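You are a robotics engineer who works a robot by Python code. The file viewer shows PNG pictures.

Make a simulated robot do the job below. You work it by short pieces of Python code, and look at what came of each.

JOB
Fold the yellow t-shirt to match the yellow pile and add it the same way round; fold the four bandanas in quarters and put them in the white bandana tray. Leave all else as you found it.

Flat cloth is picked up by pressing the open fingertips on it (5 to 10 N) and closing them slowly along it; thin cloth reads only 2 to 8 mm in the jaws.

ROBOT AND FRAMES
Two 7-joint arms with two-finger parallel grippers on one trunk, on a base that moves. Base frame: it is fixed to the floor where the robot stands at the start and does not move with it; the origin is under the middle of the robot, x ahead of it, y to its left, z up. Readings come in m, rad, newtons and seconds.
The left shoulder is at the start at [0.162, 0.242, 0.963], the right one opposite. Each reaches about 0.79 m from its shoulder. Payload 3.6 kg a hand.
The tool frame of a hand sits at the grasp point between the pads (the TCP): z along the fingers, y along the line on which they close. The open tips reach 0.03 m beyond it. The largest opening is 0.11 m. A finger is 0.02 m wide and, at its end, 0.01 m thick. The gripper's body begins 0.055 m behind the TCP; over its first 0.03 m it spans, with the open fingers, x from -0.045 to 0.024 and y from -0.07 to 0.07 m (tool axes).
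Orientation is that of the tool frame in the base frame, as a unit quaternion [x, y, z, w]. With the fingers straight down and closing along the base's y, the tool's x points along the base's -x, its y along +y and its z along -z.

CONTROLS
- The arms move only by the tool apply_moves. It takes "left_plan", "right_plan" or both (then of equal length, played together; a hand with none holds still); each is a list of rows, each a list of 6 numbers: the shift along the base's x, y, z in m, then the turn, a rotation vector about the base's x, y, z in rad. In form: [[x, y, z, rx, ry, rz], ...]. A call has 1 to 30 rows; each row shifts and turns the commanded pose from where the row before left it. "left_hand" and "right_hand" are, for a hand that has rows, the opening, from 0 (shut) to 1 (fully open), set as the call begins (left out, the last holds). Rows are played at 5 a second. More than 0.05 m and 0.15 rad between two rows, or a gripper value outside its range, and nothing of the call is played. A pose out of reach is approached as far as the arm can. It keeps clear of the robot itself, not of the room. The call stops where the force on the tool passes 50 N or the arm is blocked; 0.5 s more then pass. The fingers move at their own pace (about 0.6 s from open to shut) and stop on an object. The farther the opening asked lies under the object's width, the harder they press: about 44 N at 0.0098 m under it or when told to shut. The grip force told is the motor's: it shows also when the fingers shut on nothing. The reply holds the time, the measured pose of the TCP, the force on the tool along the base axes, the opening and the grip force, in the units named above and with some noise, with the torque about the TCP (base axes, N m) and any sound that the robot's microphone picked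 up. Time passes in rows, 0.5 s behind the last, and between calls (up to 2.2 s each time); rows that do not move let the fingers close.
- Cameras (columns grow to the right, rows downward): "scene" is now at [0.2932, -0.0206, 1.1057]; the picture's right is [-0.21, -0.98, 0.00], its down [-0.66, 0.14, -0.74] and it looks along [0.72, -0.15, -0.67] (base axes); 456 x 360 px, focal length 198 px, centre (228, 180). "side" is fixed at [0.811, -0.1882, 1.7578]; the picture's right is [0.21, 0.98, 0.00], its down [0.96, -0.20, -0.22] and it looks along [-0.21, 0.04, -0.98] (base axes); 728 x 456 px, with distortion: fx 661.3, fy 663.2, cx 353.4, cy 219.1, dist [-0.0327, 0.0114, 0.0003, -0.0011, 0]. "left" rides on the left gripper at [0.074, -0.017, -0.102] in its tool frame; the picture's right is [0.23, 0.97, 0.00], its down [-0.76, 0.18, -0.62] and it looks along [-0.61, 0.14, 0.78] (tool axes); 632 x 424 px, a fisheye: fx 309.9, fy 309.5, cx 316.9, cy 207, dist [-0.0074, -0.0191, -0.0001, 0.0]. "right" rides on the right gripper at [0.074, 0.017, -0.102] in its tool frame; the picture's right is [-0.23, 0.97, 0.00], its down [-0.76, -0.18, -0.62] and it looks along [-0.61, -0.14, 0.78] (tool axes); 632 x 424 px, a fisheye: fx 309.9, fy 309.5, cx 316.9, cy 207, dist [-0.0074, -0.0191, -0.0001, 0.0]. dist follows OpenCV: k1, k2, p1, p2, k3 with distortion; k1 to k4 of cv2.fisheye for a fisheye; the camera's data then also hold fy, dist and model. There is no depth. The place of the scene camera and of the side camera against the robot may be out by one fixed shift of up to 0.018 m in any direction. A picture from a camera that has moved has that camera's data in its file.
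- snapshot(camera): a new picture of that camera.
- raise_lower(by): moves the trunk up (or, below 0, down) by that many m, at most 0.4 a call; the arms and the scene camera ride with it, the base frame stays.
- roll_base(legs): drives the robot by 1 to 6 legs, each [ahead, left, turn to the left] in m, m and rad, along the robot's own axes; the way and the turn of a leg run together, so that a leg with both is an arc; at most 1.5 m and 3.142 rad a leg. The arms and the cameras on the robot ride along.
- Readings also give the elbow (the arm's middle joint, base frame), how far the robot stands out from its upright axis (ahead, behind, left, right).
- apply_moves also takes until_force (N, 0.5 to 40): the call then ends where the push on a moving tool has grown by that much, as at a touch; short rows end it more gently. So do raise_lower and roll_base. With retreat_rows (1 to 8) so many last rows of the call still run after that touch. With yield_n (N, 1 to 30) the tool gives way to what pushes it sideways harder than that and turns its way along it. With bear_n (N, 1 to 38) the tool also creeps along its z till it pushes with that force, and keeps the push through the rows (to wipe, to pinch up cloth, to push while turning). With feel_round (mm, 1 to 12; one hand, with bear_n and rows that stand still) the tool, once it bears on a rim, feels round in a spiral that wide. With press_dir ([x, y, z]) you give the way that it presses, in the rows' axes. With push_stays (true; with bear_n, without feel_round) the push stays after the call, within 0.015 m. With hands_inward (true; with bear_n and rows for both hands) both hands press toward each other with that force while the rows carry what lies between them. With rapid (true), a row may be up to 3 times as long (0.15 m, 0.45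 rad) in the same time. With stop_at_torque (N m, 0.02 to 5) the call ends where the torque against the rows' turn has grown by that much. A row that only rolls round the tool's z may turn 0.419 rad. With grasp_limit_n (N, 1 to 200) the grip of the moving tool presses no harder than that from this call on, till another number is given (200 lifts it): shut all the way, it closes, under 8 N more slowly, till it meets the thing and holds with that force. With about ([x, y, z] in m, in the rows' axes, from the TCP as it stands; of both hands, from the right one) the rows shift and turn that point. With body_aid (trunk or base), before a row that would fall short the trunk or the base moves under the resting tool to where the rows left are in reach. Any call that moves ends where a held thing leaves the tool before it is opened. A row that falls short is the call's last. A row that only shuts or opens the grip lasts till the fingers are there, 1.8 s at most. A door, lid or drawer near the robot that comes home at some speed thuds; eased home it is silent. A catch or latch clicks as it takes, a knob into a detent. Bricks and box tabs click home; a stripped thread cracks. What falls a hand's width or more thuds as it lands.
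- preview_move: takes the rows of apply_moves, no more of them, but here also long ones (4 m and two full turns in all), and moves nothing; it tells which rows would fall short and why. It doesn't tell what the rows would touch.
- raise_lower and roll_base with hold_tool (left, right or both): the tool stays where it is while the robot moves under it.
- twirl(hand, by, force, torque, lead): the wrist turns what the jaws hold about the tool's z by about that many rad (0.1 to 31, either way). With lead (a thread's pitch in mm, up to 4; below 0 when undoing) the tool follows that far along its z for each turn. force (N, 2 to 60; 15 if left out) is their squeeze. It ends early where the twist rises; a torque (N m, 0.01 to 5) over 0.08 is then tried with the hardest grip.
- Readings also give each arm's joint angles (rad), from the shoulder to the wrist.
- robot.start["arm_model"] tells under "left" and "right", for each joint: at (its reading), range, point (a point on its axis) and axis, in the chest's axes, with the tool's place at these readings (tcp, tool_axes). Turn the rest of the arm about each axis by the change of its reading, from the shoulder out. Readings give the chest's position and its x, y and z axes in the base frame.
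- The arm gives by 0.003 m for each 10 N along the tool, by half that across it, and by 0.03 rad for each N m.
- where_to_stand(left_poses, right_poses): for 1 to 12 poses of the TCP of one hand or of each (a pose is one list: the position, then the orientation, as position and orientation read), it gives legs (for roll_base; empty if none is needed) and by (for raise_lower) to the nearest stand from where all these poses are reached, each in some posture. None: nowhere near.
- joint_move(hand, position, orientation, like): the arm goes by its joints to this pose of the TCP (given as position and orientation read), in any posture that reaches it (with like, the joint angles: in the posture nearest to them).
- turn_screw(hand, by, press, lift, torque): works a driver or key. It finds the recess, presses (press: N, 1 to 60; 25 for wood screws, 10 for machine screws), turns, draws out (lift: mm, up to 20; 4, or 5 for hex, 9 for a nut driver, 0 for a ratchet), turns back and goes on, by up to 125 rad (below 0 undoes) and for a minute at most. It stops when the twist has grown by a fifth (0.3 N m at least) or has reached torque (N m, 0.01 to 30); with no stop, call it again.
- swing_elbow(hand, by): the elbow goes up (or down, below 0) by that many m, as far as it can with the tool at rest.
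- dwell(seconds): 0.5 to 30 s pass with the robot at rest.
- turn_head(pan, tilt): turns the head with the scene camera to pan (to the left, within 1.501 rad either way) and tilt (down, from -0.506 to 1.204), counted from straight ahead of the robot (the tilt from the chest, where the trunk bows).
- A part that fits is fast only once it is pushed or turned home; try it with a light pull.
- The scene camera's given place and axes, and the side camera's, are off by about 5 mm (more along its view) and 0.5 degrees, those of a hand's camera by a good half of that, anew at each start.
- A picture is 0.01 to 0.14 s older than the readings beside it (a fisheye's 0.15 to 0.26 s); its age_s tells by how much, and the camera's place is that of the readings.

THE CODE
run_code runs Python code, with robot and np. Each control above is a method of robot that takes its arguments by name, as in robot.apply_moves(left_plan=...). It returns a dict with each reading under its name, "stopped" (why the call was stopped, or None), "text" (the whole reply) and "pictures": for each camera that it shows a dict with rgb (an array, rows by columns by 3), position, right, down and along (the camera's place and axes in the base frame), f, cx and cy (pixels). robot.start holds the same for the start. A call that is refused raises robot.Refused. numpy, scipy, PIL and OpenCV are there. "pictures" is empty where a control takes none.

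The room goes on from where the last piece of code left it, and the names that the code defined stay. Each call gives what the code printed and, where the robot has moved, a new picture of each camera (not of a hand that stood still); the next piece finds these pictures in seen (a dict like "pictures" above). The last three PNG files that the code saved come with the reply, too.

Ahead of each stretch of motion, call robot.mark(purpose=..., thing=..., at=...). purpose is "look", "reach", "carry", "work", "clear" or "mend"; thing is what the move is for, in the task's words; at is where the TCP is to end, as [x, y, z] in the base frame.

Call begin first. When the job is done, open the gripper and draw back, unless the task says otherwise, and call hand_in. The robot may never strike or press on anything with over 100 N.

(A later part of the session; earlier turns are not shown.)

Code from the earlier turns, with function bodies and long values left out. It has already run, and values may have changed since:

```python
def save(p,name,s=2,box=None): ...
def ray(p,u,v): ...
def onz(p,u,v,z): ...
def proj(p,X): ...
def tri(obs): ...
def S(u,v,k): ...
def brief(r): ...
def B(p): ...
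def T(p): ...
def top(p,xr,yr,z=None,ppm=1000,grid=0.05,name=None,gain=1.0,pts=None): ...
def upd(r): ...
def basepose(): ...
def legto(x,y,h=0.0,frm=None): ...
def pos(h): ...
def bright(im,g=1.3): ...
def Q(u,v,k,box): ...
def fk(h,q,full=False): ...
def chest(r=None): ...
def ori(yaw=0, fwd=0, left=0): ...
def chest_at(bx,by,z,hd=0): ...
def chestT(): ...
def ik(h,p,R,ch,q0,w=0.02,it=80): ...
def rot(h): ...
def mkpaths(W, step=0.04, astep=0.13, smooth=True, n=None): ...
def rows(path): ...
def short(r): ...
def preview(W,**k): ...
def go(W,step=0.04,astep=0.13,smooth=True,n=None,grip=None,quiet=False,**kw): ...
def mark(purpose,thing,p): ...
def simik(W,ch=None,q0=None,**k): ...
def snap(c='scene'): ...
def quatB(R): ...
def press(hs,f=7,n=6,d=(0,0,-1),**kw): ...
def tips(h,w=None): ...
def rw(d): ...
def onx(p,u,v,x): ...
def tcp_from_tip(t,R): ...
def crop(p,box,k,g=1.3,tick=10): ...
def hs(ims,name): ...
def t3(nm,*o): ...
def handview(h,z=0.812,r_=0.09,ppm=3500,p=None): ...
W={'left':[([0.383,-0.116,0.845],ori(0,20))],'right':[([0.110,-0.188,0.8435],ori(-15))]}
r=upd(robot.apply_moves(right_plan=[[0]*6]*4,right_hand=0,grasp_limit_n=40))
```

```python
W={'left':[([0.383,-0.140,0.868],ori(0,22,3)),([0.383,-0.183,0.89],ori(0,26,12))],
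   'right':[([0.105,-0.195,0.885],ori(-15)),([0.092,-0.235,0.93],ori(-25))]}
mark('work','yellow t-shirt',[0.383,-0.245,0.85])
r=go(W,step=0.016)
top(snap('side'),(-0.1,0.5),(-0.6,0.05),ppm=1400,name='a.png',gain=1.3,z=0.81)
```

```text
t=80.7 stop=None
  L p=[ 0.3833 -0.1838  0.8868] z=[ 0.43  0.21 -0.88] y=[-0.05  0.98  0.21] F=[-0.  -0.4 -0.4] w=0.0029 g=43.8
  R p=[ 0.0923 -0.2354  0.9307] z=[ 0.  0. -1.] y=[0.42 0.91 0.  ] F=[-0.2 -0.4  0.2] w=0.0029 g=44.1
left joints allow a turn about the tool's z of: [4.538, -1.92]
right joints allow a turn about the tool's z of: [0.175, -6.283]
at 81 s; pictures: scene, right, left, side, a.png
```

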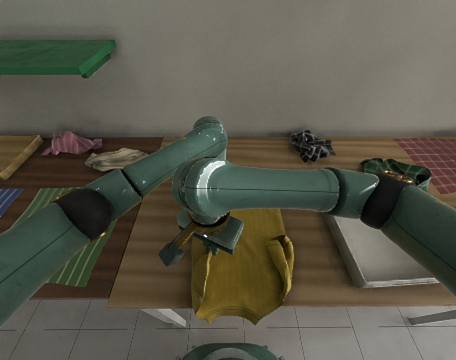

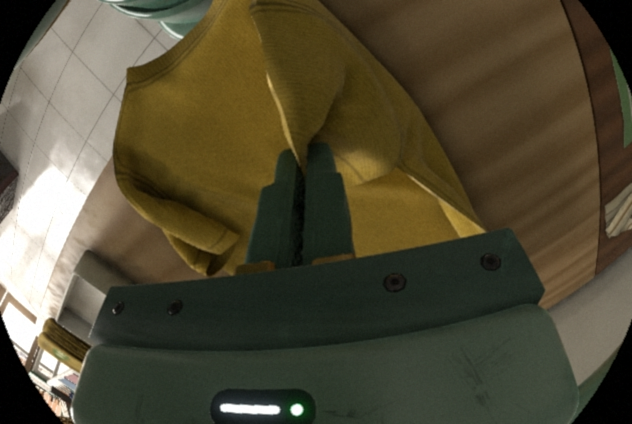

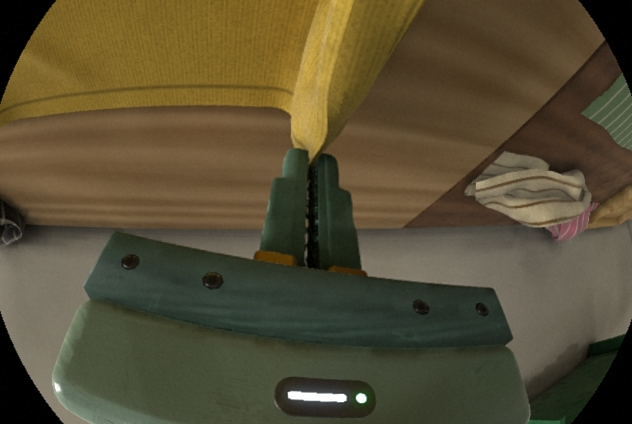

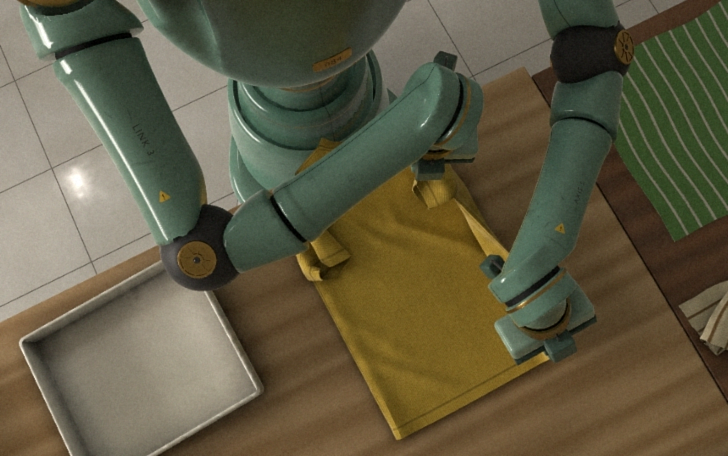

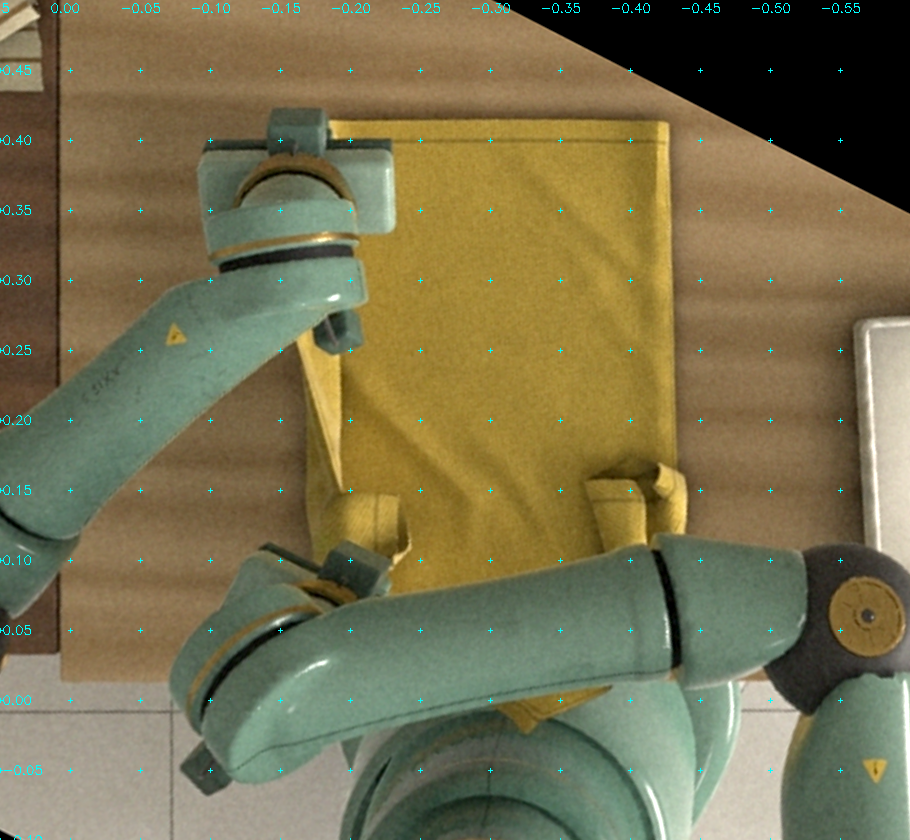

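```python
yc=-0.2685
Rl=ori(0,28,27); Rr=ori(-28,0,0)
W={'left':[(tcp_from_tip([0.394,-0.208,0.85],ori(0,27,20)),ori(0,27,20)),(tcp_from_tip([0.394,-0.231,0.824],Rl),Rl)],
   'right':[([0.088,-0.285,0.905],Rr),([0.085,-0.3145,0.856],Rr)]}
preview(W,step=0.016)
r=go(W,step=0.016)
top(snap('side'),(-0.1,0.5),(-0.6,0.05),ppm=1400,name='a.png',gain=1.3,z=0.81)
hs([handview('left',0.81,0.16,2000),handview('right',0.812,0.16,2000)],'b.png')
```

```text
rows 8 every row is in reach
t=83.3 stop=None
  L p=[ 0.3803 -0.2429  0.8466] z=[ 0.45  0.43 -0.78] y=[-0.11  0.89  0.44] F=[ 0.1 -0.  -0.1] w=0.0029 g=43.7
  R p=[ 0.0851 -0.3146  0.8556] z=[-0.  0. -1.] y=[0.47 0.88 0.  ] F=[ 0.1 -0.1  0. ] w=0.0029 g=44.1
left joints allow a turn about the tool's z of: [4.538, -1.745]
right joints allow a turn about the tool's z of: [0.175, -5.934]
at 83 s; pictures: scene, right, left, side, a.png, b.png
```

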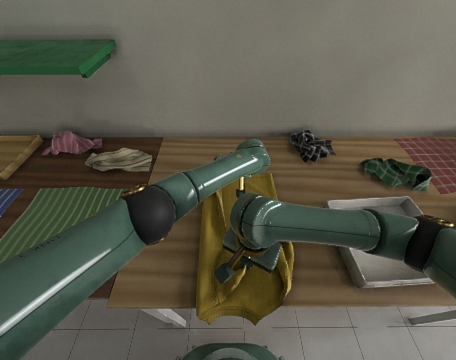

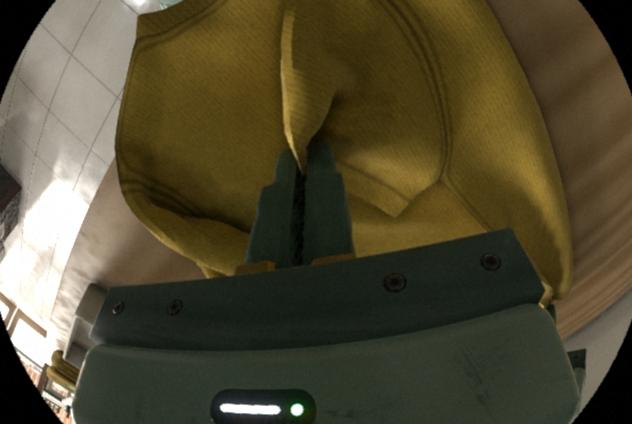

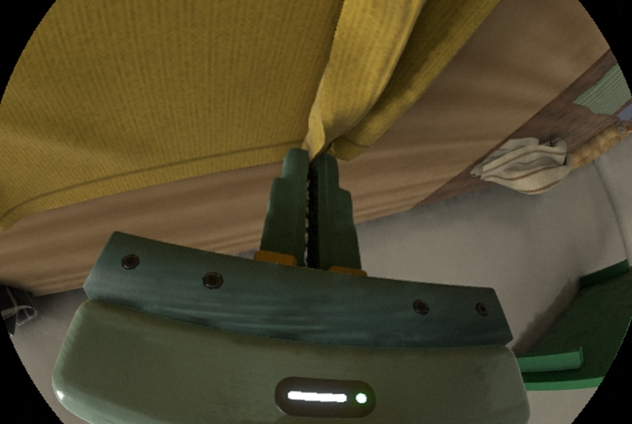

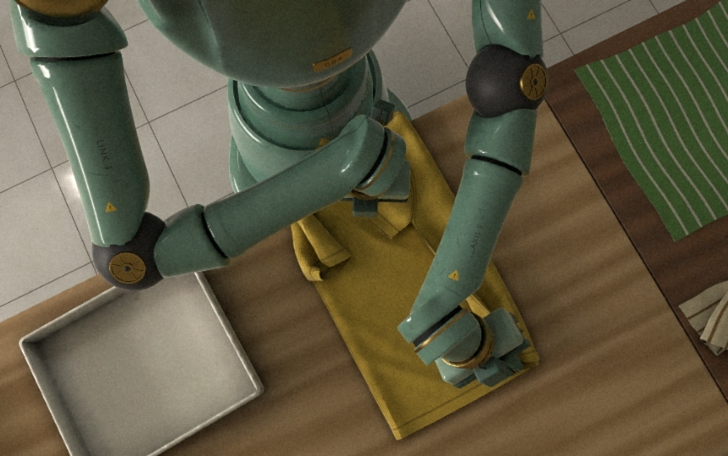

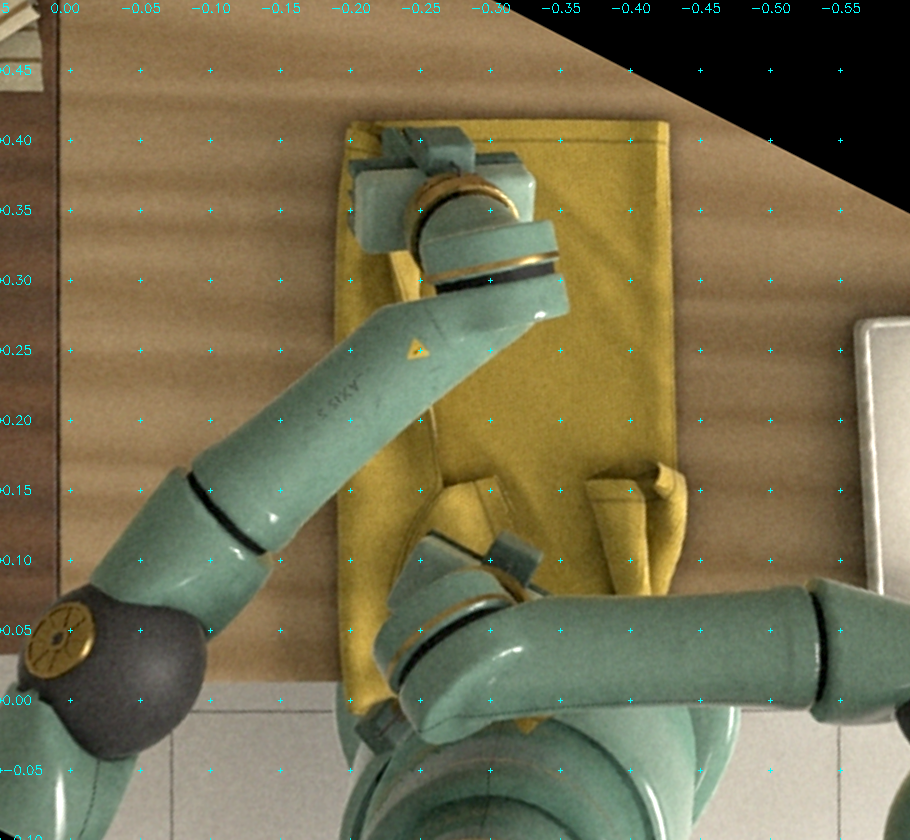

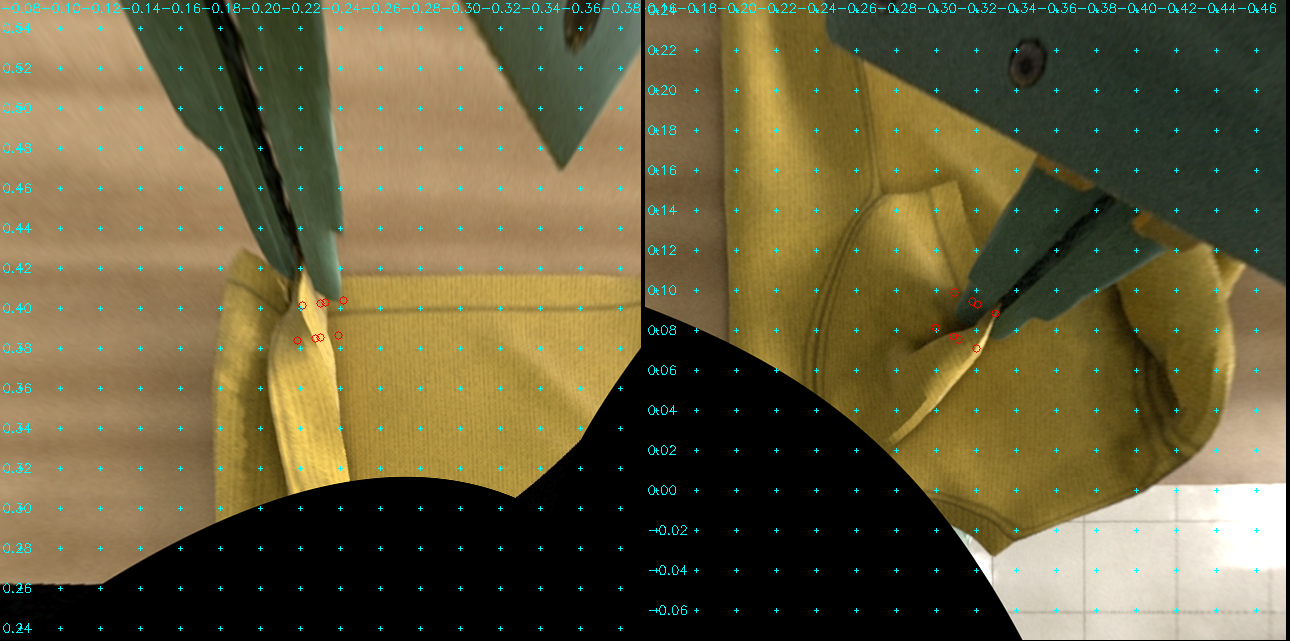

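```python
W={'left':[(pos('left')+[0,0.008,-0.001],Rl)],'right':[(pos('right')+[0,0.014,-0.002],Rr)]}
go(W,n=2,quiet=True)
mark('clear','yellow t-shirt',[0.33,-0.45,0.93])
upd(robot.apply_moves(left_plan=[[0]*6]*2,right_plan=[[0]*6]*2,left_hand=0.3,right_hand=0.35))
pl,pr=pos('left'),pos('right')
W={'left':[(pl+[-0.01,-0.018,0.03],Rl),([0.33,-0.22,0.94],ori(0,15,10)),([0.25,-0.16,0.97],ori(8,5))],
   'right':[(pr+[0,-0.012,0.04],Rr),([0.15,-0.44,0.95],ori(-10,8)),([0.33,-0.45,0.93],ori(0,18))]}
r=go(W,step=0.035)
top(snap(),(-0.1,0.5),(-0.6,0.05),ppm=1400,name='a.png',gain=1.3,z=0.81)
top(snap('side'),(-0.1,0.5),(-0.6,0.05),ppm=1400,name='b.png',gain=1.3,z=0.81)
```

```text
t=88.4 stop=None
  L p=[ 0.2506 -0.1586  0.9697] z=[ 0.08  0.01 -1.  ] y=[-0.14  0.99 -0.01] F=[ 0.3 -0.1 -0.1] w=0.0328 g=0.0
  R p=[ 0.3303 -0.449   0.9301] z=[ 0.31 -0.   -0.95] y=[0. 1. 0.] F=[-0.1 -0.1 -0.2] w=0.0389 g=0.0
left joints allow a turn about the tool's z of: [5.236, -1.047]
right joints allow a turn about the tool's z of: [1.571, -4.363]
at 88 s; pictures: scene, right, left, side, a.png, b.png
```

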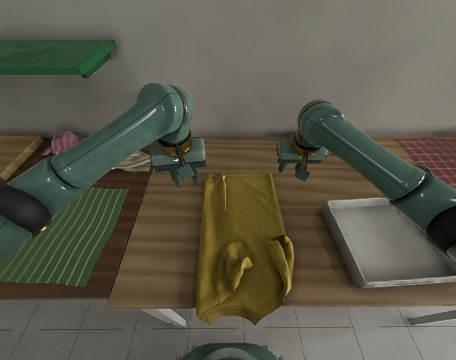

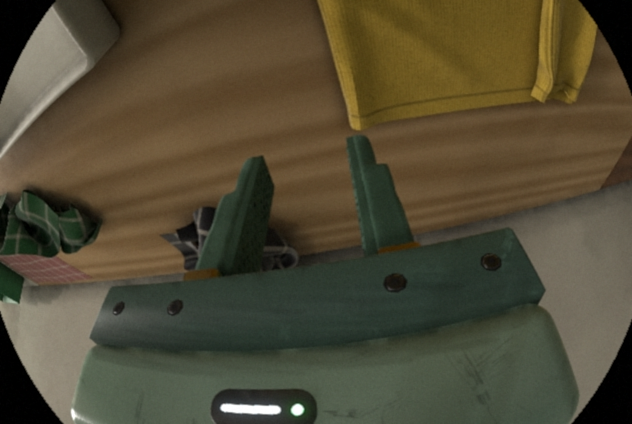

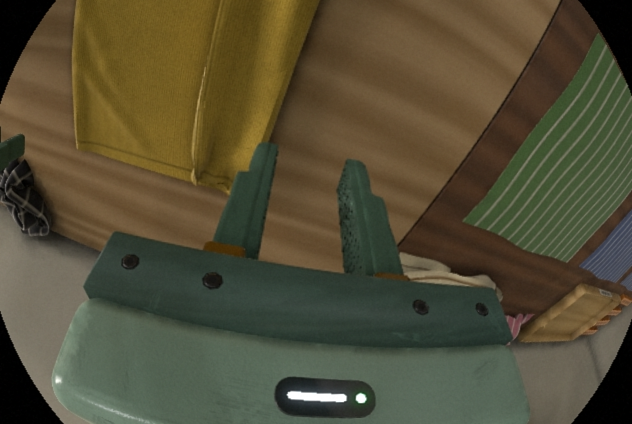

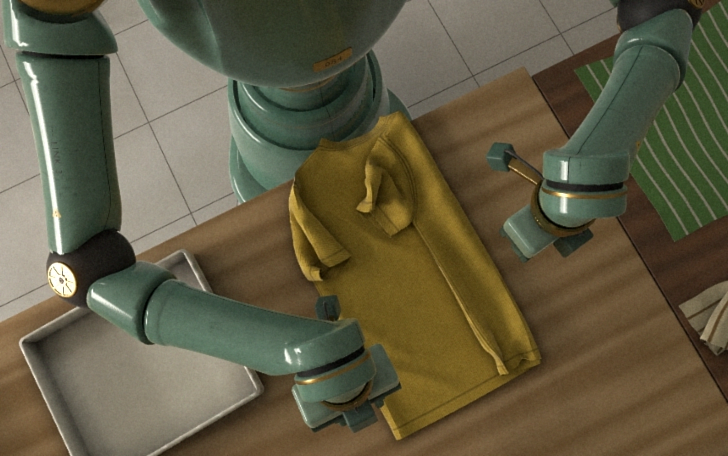

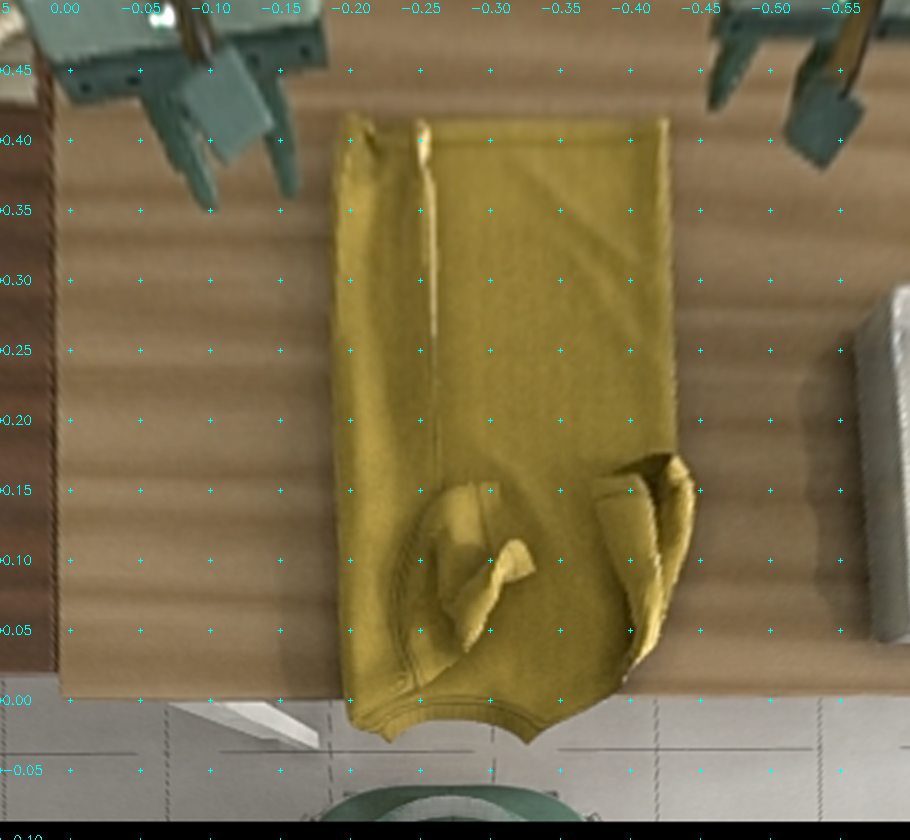

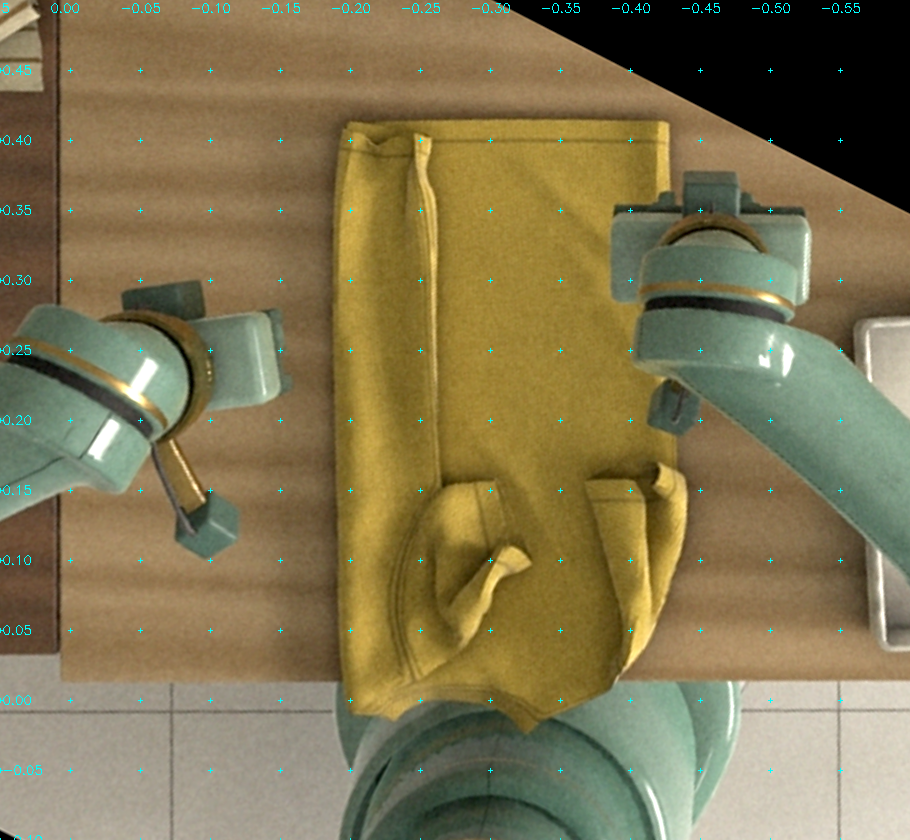

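```python
W={'right':[([0.37,-0.428,0.885],ori(0,20)),([0.383,-0.421,0.852],ori(0,20))],
   'left':[([0.15,-0.32,0.93],ori(10)),([0.125,-0.392,0.878],ori(12))]}
mark('reach','yellow t-shirt',W['left'][-1][0])
r=go(W,step=0.03,grip={'right':0.036,'left':0.052})
L=snap('left')
hs([handview('left',0.82,p=L),handview('right',0.808)],'a.png')
save(bright(L['rgb']),'b.png',2.5,(130,0,632,300))
```

```text
t=91.1 stop=None
  L p=[ 0.1247 -0.3928  0.878 ] z=[-0. -0. -1.] y=[-0.21  0.98 -0.  ] F=[ 0.4 -0.1  0. ] w=0.0519 g=0.1
  R p=[ 0.3823 -0.4216  0.8526] z=[ 0.34  0.   -0.94] y=[-0.  1.  0.] F=[-0.4 -0.3 -0.1] w=0.036 g=0.1
left joints allow a turn about the tool's z of: [5.411, -0.524]
right joints allow a turn about the tool's z of: [1.92, -4.189]
at 91 s; pictures: scene, right, left, side, a.png, b.png
```

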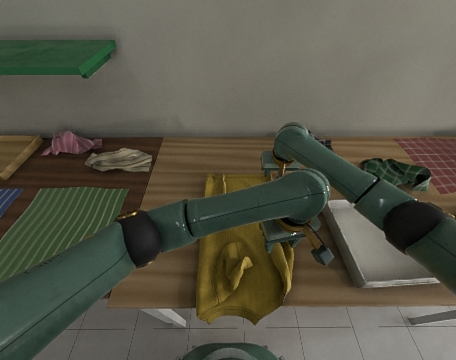

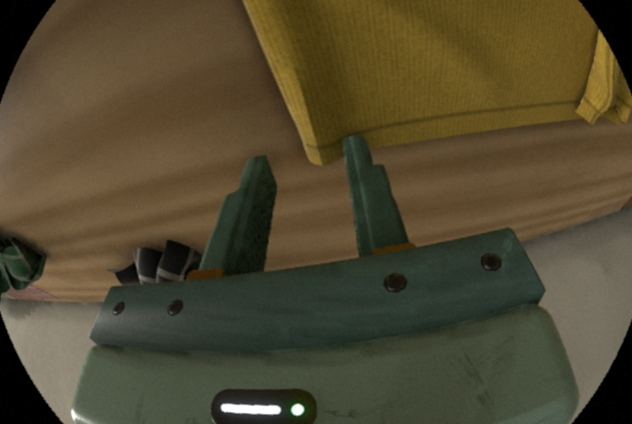

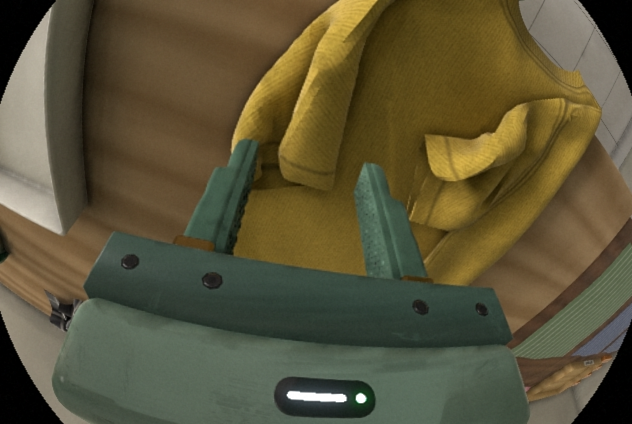

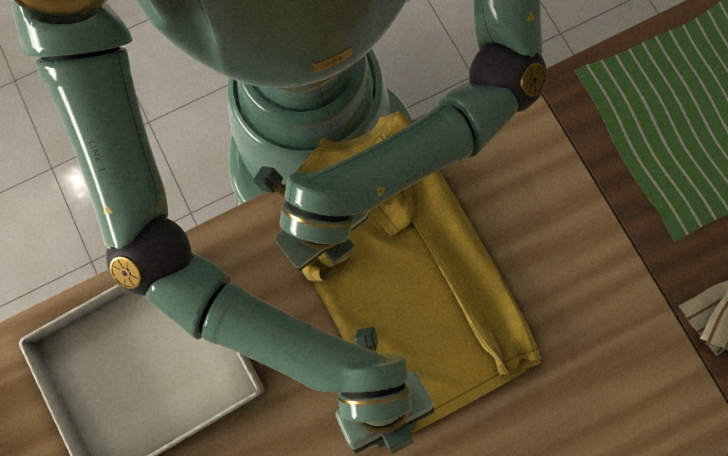

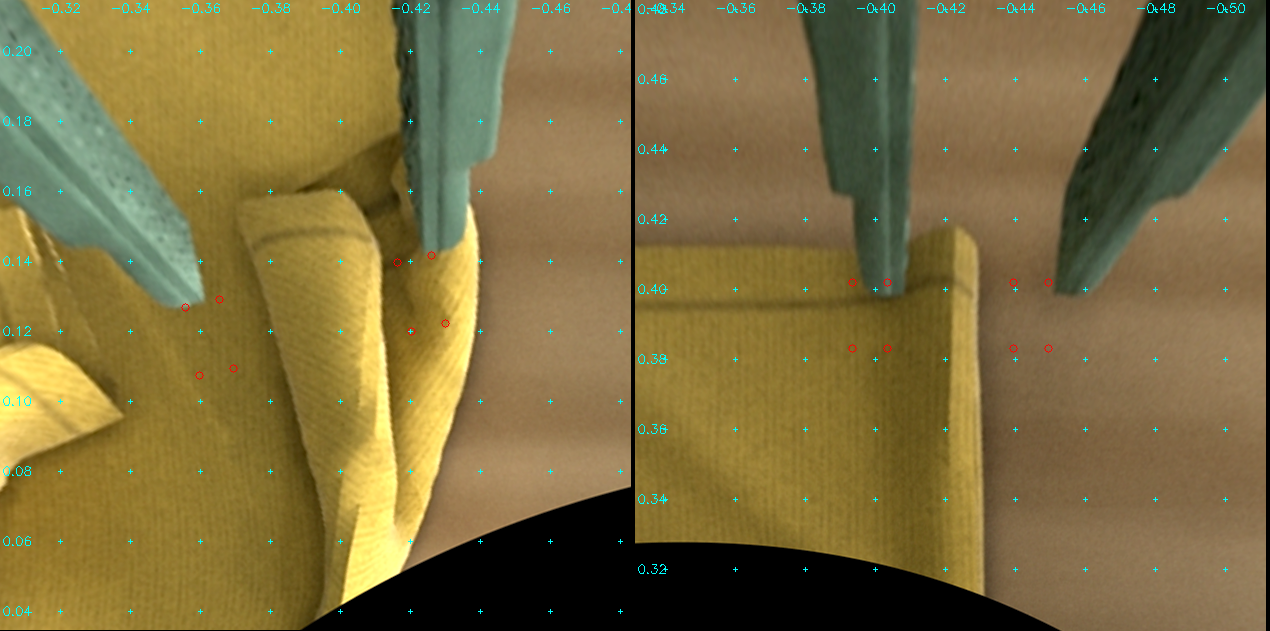

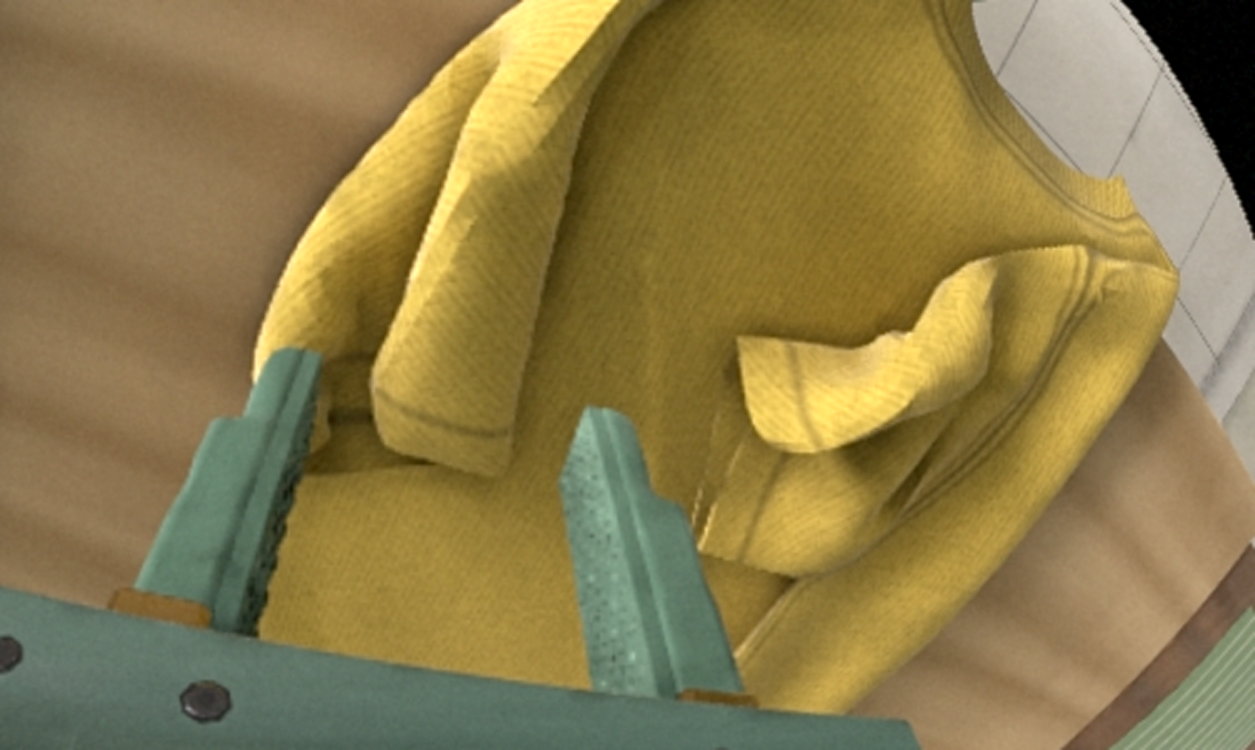

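```python
SC=snap()
hs([crop(L,(400,80,560,220),5),crop(SC,(210,225,270,305),8)],'a.png')
SDp=seen['side']
```

```text
at 91 s; pictures: a.png
```

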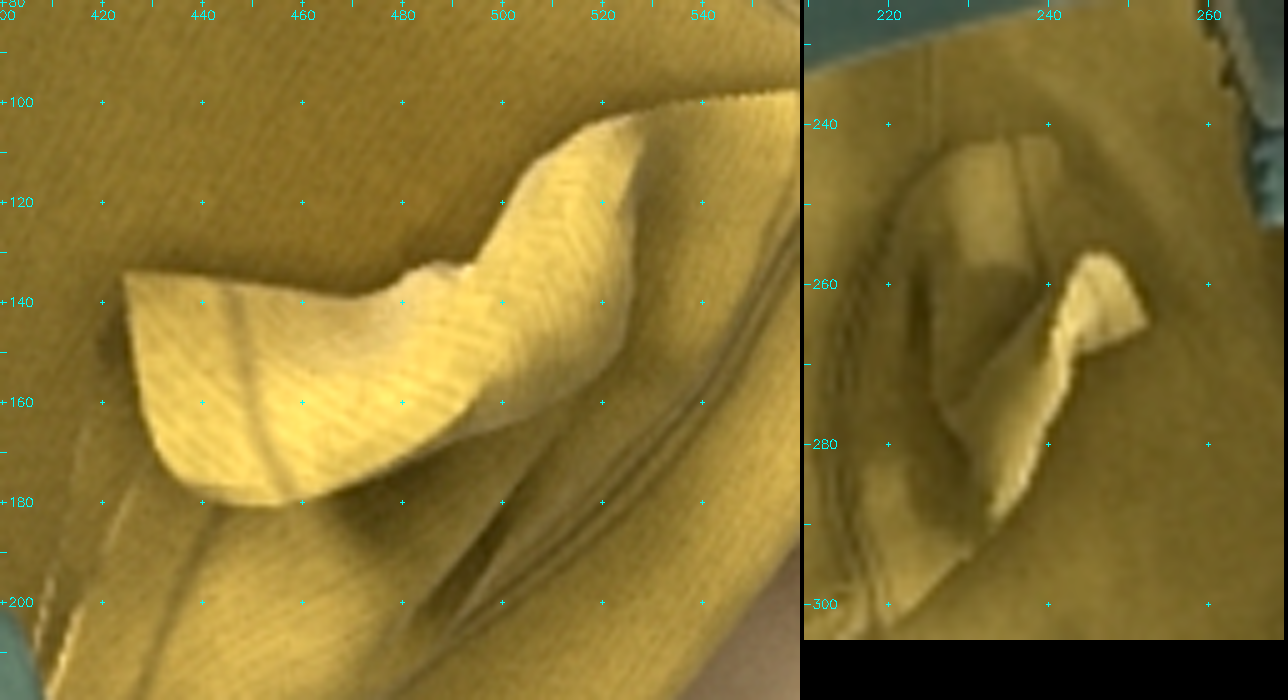

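```python
t3('tip',(L,424.5,134),(SC,252.5,264.5))
t3('bend',(L,440,180),(SC,245,256.5))
t3('edge mid',(L,486,133),(SC,243,270))
t3('edge root',(L,520,103),(SC,233,289))
t3('Rtip',(L,333,189),(SC,268,240)) 
```

```text
tip [ 0.0966 -0.3324  0.8086] [0.0019, 0.0019]
bend [ 0.1125 -0.3131  0.825 ] [0.0031, 0.0031]
edge mid [ 0.0746 -0.3063  0.8267] [0.0011, 0.0011]
edge root [ 0.0411 -0.2807  0.8041] [0.0021, 0.0021]
Rtip [ 0.1469 -0.375   0.836 ] [0.0016, 0.0016]
at 91 s; pictures: none, as the robot has not moved
```

```python
Rs=ori(22)
mark('mend','yellow t-shirt',[0.066,-0.338,0.846])
go({'left':[([0.135,-0.30,0.885],Rs),([0.124,-0.285,0.8465],Rs)]},step=0.02,grip={'left':0.012},quiet=True)
r=go({'left':[([0.064,-0.338,0.8455],Rs),([0.058,-0.346,0.85],Rs),([0.09,-0.375,0.885],ori(16)),([0.13,-0.392,0.88],ori(12))]},step=0.012)
L=snap('left'); save(bright(L['rgb']),'b.png',2.5,(130,0,632,300))
```

```text
t=97.1 stop=None
  L p=[ 0.129  -0.3932  0.8804] z=[-0.  0. -1.] y=[-0.21  0.98  0.  ] F=[ 0.3 -0.1 -0.1] w=0.0119 g=0.1
  R p=[ 0.3823 -0.4216  0.8527] z=[ 0.34  0.   -0.94] y=[-0.  1.  0.] F=[ 0.   0.1 -0.1] w=0.036 g=0.0
left joints allow a turn about the tool's z of: [5.411, -0.524]
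at 97 s; pictures: scene, left, side, b.png
```

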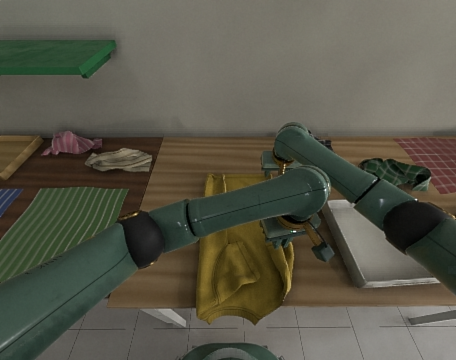

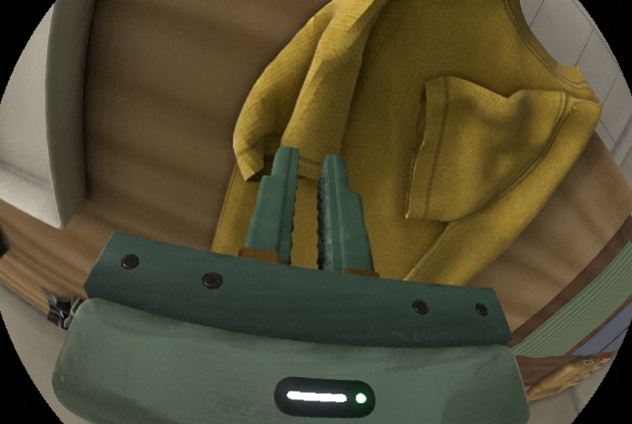

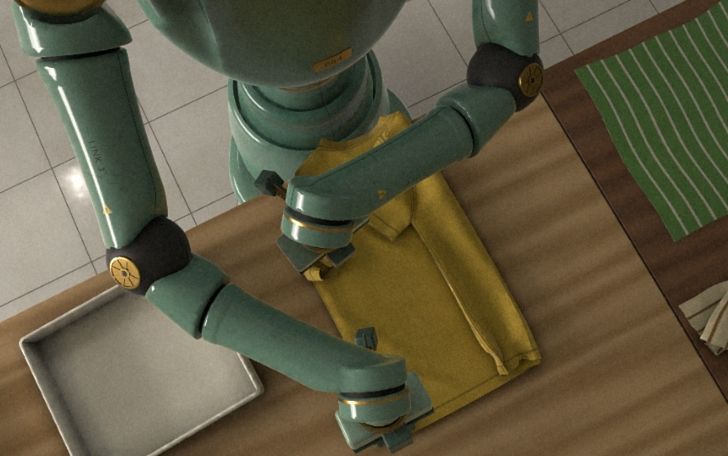

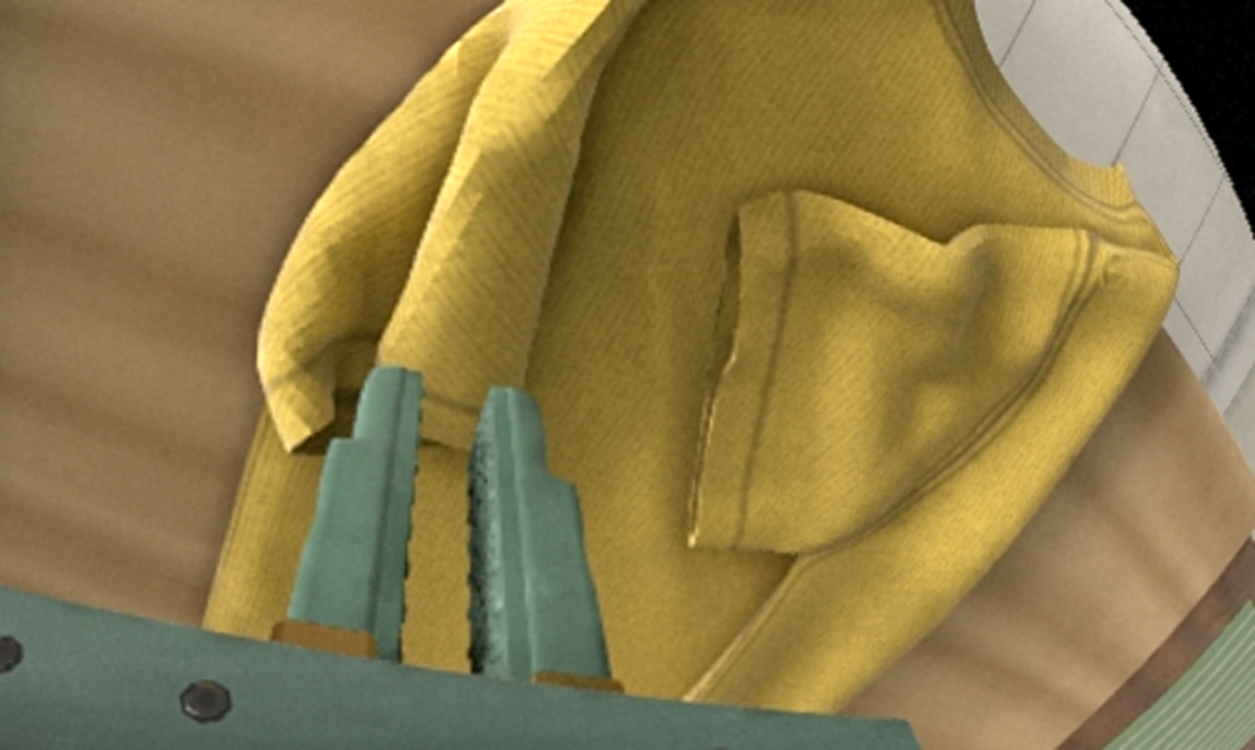

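```python
mark('reach','yellow t-shirt',[0.136,-0.39,0.845])
W={'left':[([0.135,-0.390,0.872],ori(12)),([0.136,-0.390,0.8445],ori(12))],'right':[([0.385,-0.414,0.85],ori(0,20)),([0.386,-0.413,0.845],ori(0,20))]}
r=go(W,step=0.01,grip={'left':0.05})
r=press(['right'],7,5)
r=upd(robot.apply_moves(right_plan=[rw([0,0.003,0])]*4+[[0]*6]*2,right_hand=0,bear_n=7,press_dir=[0,0,-1],grasp_limit_n=40))
r=upd(robot.apply_moves(left_plan=[[0]*6]*3,left_hand=0,grasp_limit_n=40)); short(r)
```

```text
t=98.3 stop=None
  L p=[ 0.1358 -0.3892  0.8442] z=[ 0.  0. -1.] y=[-0.21  0.98  0.  ] F=[ 0.4 -0.1  0.1] w=0.0499 g=0.0
  R p=[ 0.3859 -0.4129  0.8445] z=[ 0.34  0.   -0.94] y=[-0.  1.  0.] F=[-0.1 -0.3  0. ] w=0.036 g=0.0
left joints allow a turn about the tool's z of: [5.236, -0.698]
right joints allow a turn about the tool's z of: [1.92, -4.189]
t=99.5 stop=None
  L p=[ 0.1354 -0.3895  0.8447] z=[ 0.  0. -1.] y=[-0.21  0.98  0.  ] F=[ 0.4 -0.   0. ] w=0.0499 g=0.1
  R p=[ 0.386  -0.4127  0.8389] z=[ 0.35  0.01 -0.94] y=[0.   1.   0.01] F=[ 0.7 -0.9  7.1] w=0.0357 g=0.1
right joints allow a turn about the tool's z of: [2.094, -4.189]
t=102.3 stop=None
  L p=[ 0.1355 -0.3899  0.8445] z=[ 0.  0. -1.] y=[-0.21  0.98  0.  ] F=[0.3 0.1 0.2] w=0.0029 g=43.9
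  R p=[ 0.3862 -0.4008  0.8394] z=[ 0.34  0.   -0.94] y=[0. 1. 0.] F=[-0.8 -1.7  5.4] w=0.0029 g=43.9
left joints allow a turn about the tool's z of: [5.236, -0.698]
at 102 s; pictures: scene, right, left, side
```

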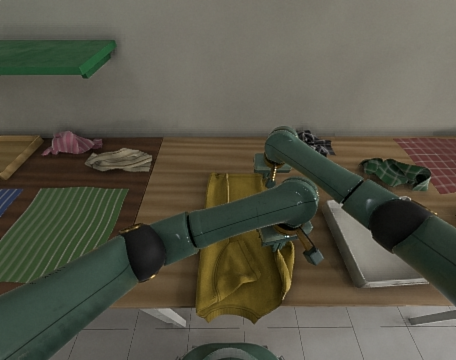

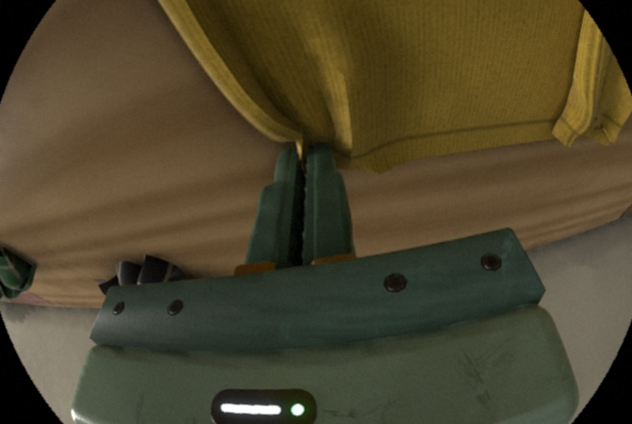

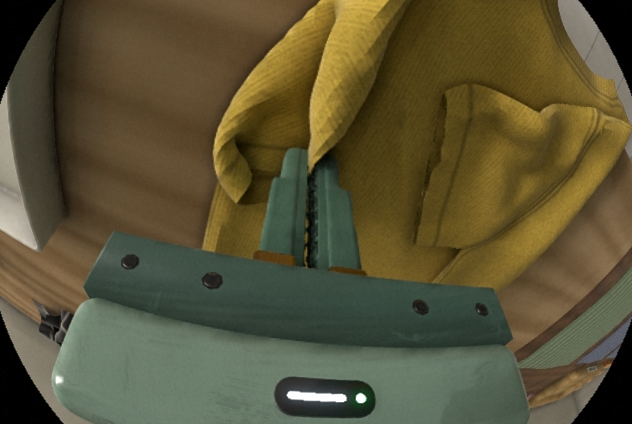

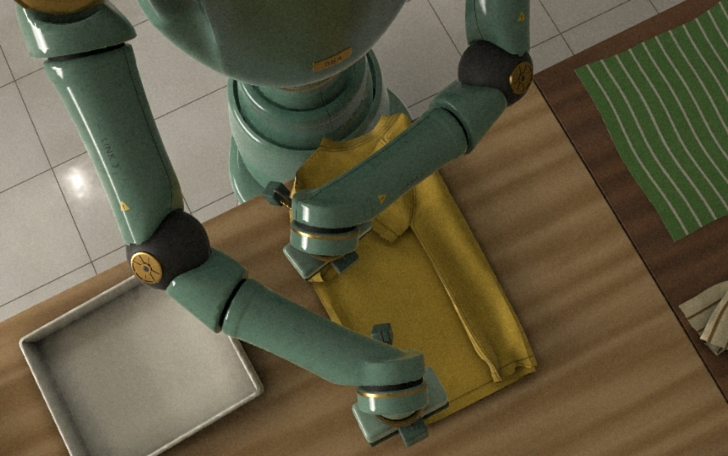

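```python
Rr=ori(0,28,-27); Rl=ori(26)
W={'right':[([0.386,-0.395,0.866],ori(0,22,-3)),(tcp_from_tip([0.396,-0.368,0.852],ori(0,26,-14)),ori(0,26,-14)),(tcp_from_tip([0.397,-0.342,0.832],Rr),Rr)],
   'left':[([0.13,-0.385,0.885],ori(14)),([0.105,-0.335,0.925],ori(22)),([0.088,-0.275,0.878],Rl)]}
preview(W,step=0.016)
mark('work','yellow t-shirt',W['left'][-1][0])
r=go(W,step=0.016)
top(snap('side'),(-0.1,0.5),(-0.6,0.05),ppm=1400,name='a.png',gain=1.3,z=0.812)
hs([handview('left',0.812,0.16,2000),handview('right',0.812,0.16,2000)],'b.png')
```

```text
rows 12 every row is in reach
t=105.8 stop=None
  L p=[ 0.0882 -0.2749  0.878 ] z=[-0.  0. -1.] y=[-0.44  0.9   0.  ] F=[ 0.9 -0.2 -0.1] w=0.0029 g=43.9
  R p=[ 0.3828 -0.3292  0.8517] z=[ 0.45 -0.43 -0.78] y=[ 0.11  0.89 -0.43] F=[-0.4  0.   0.1] w=0.0029 g=44.2
left joints allow a turn about the tool's z of: [6.109, -0.175]
right joints allow a turn about the tool's z of: [1.745, -4.538]
at 106 s; pictures: scene, right, left, side, a.png, b.png
```

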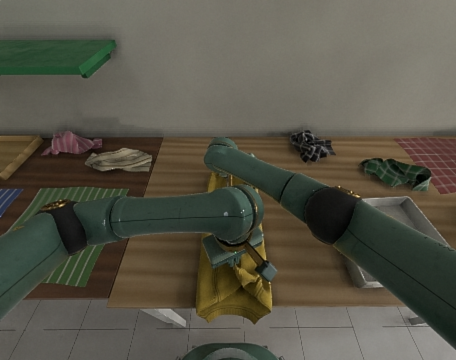

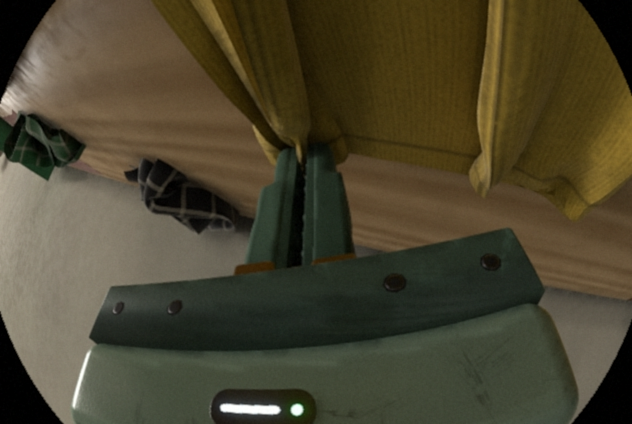

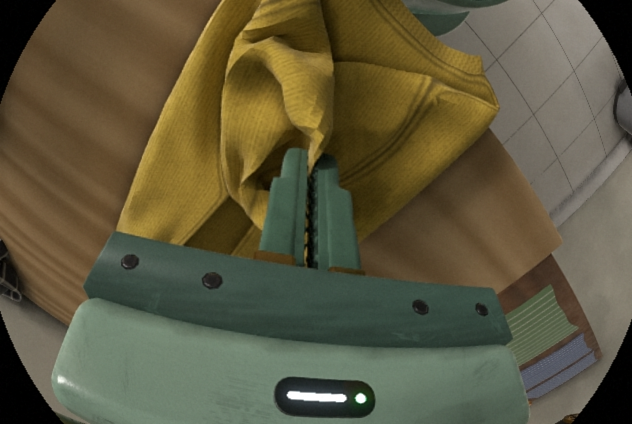

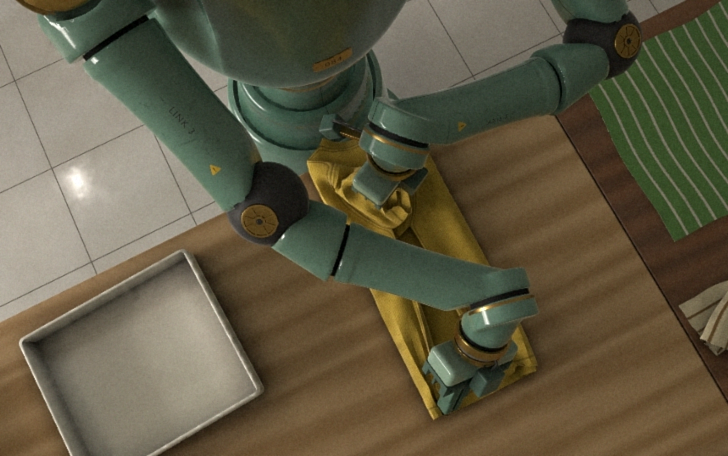

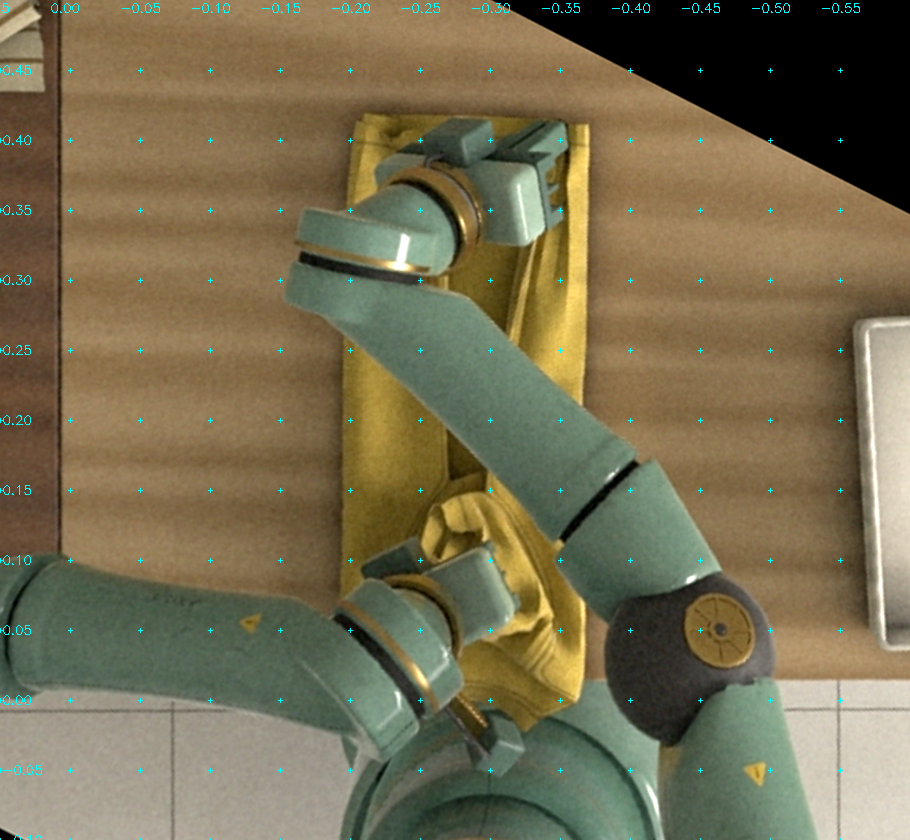

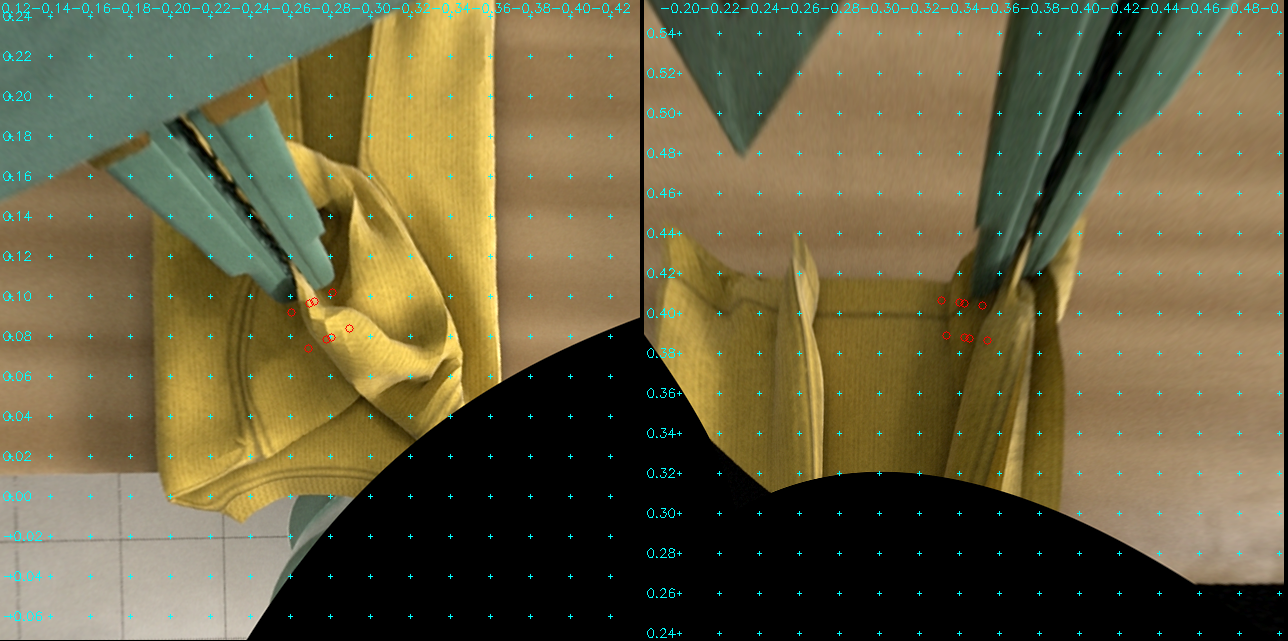

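```python
W={'right':[(tcp_from_tip([0.397,-0.339,0.825],Rr),Rr)],
   'left':[([0.080,-0.243,0.862],Rl)]}
r=go(W,step=0.01)
top(snap('side'),(-0.1,0.5),(-0.6,0.05),ppm=1400,name='a.png',gain=1.3,z=0.812)
```

```text
t=107.2 stop=None
  L p=[ 0.0805 -0.2429  0.8617] z=[ 0.   -0.01 -1.  ] y=[-0.44  0.9  -0.01] F=[ 1.6 -0.6 -0.1] w=0.0029 g=43.7
  R p=[ 0.3829 -0.3259  0.8491] z=[ 0.45 -0.44 -0.78] y=[ 0.11  0.89 -0.43] F=[-1.3  0.1  0.6] w=0.0029 g=43.9
left joints allow a turn about the tool's z of: [5.934, -0.175]
right joints allow a turn about the tool's z of: [1.745, -4.538]
at 107 s; pictures: scene, right, left, side, a.png
```

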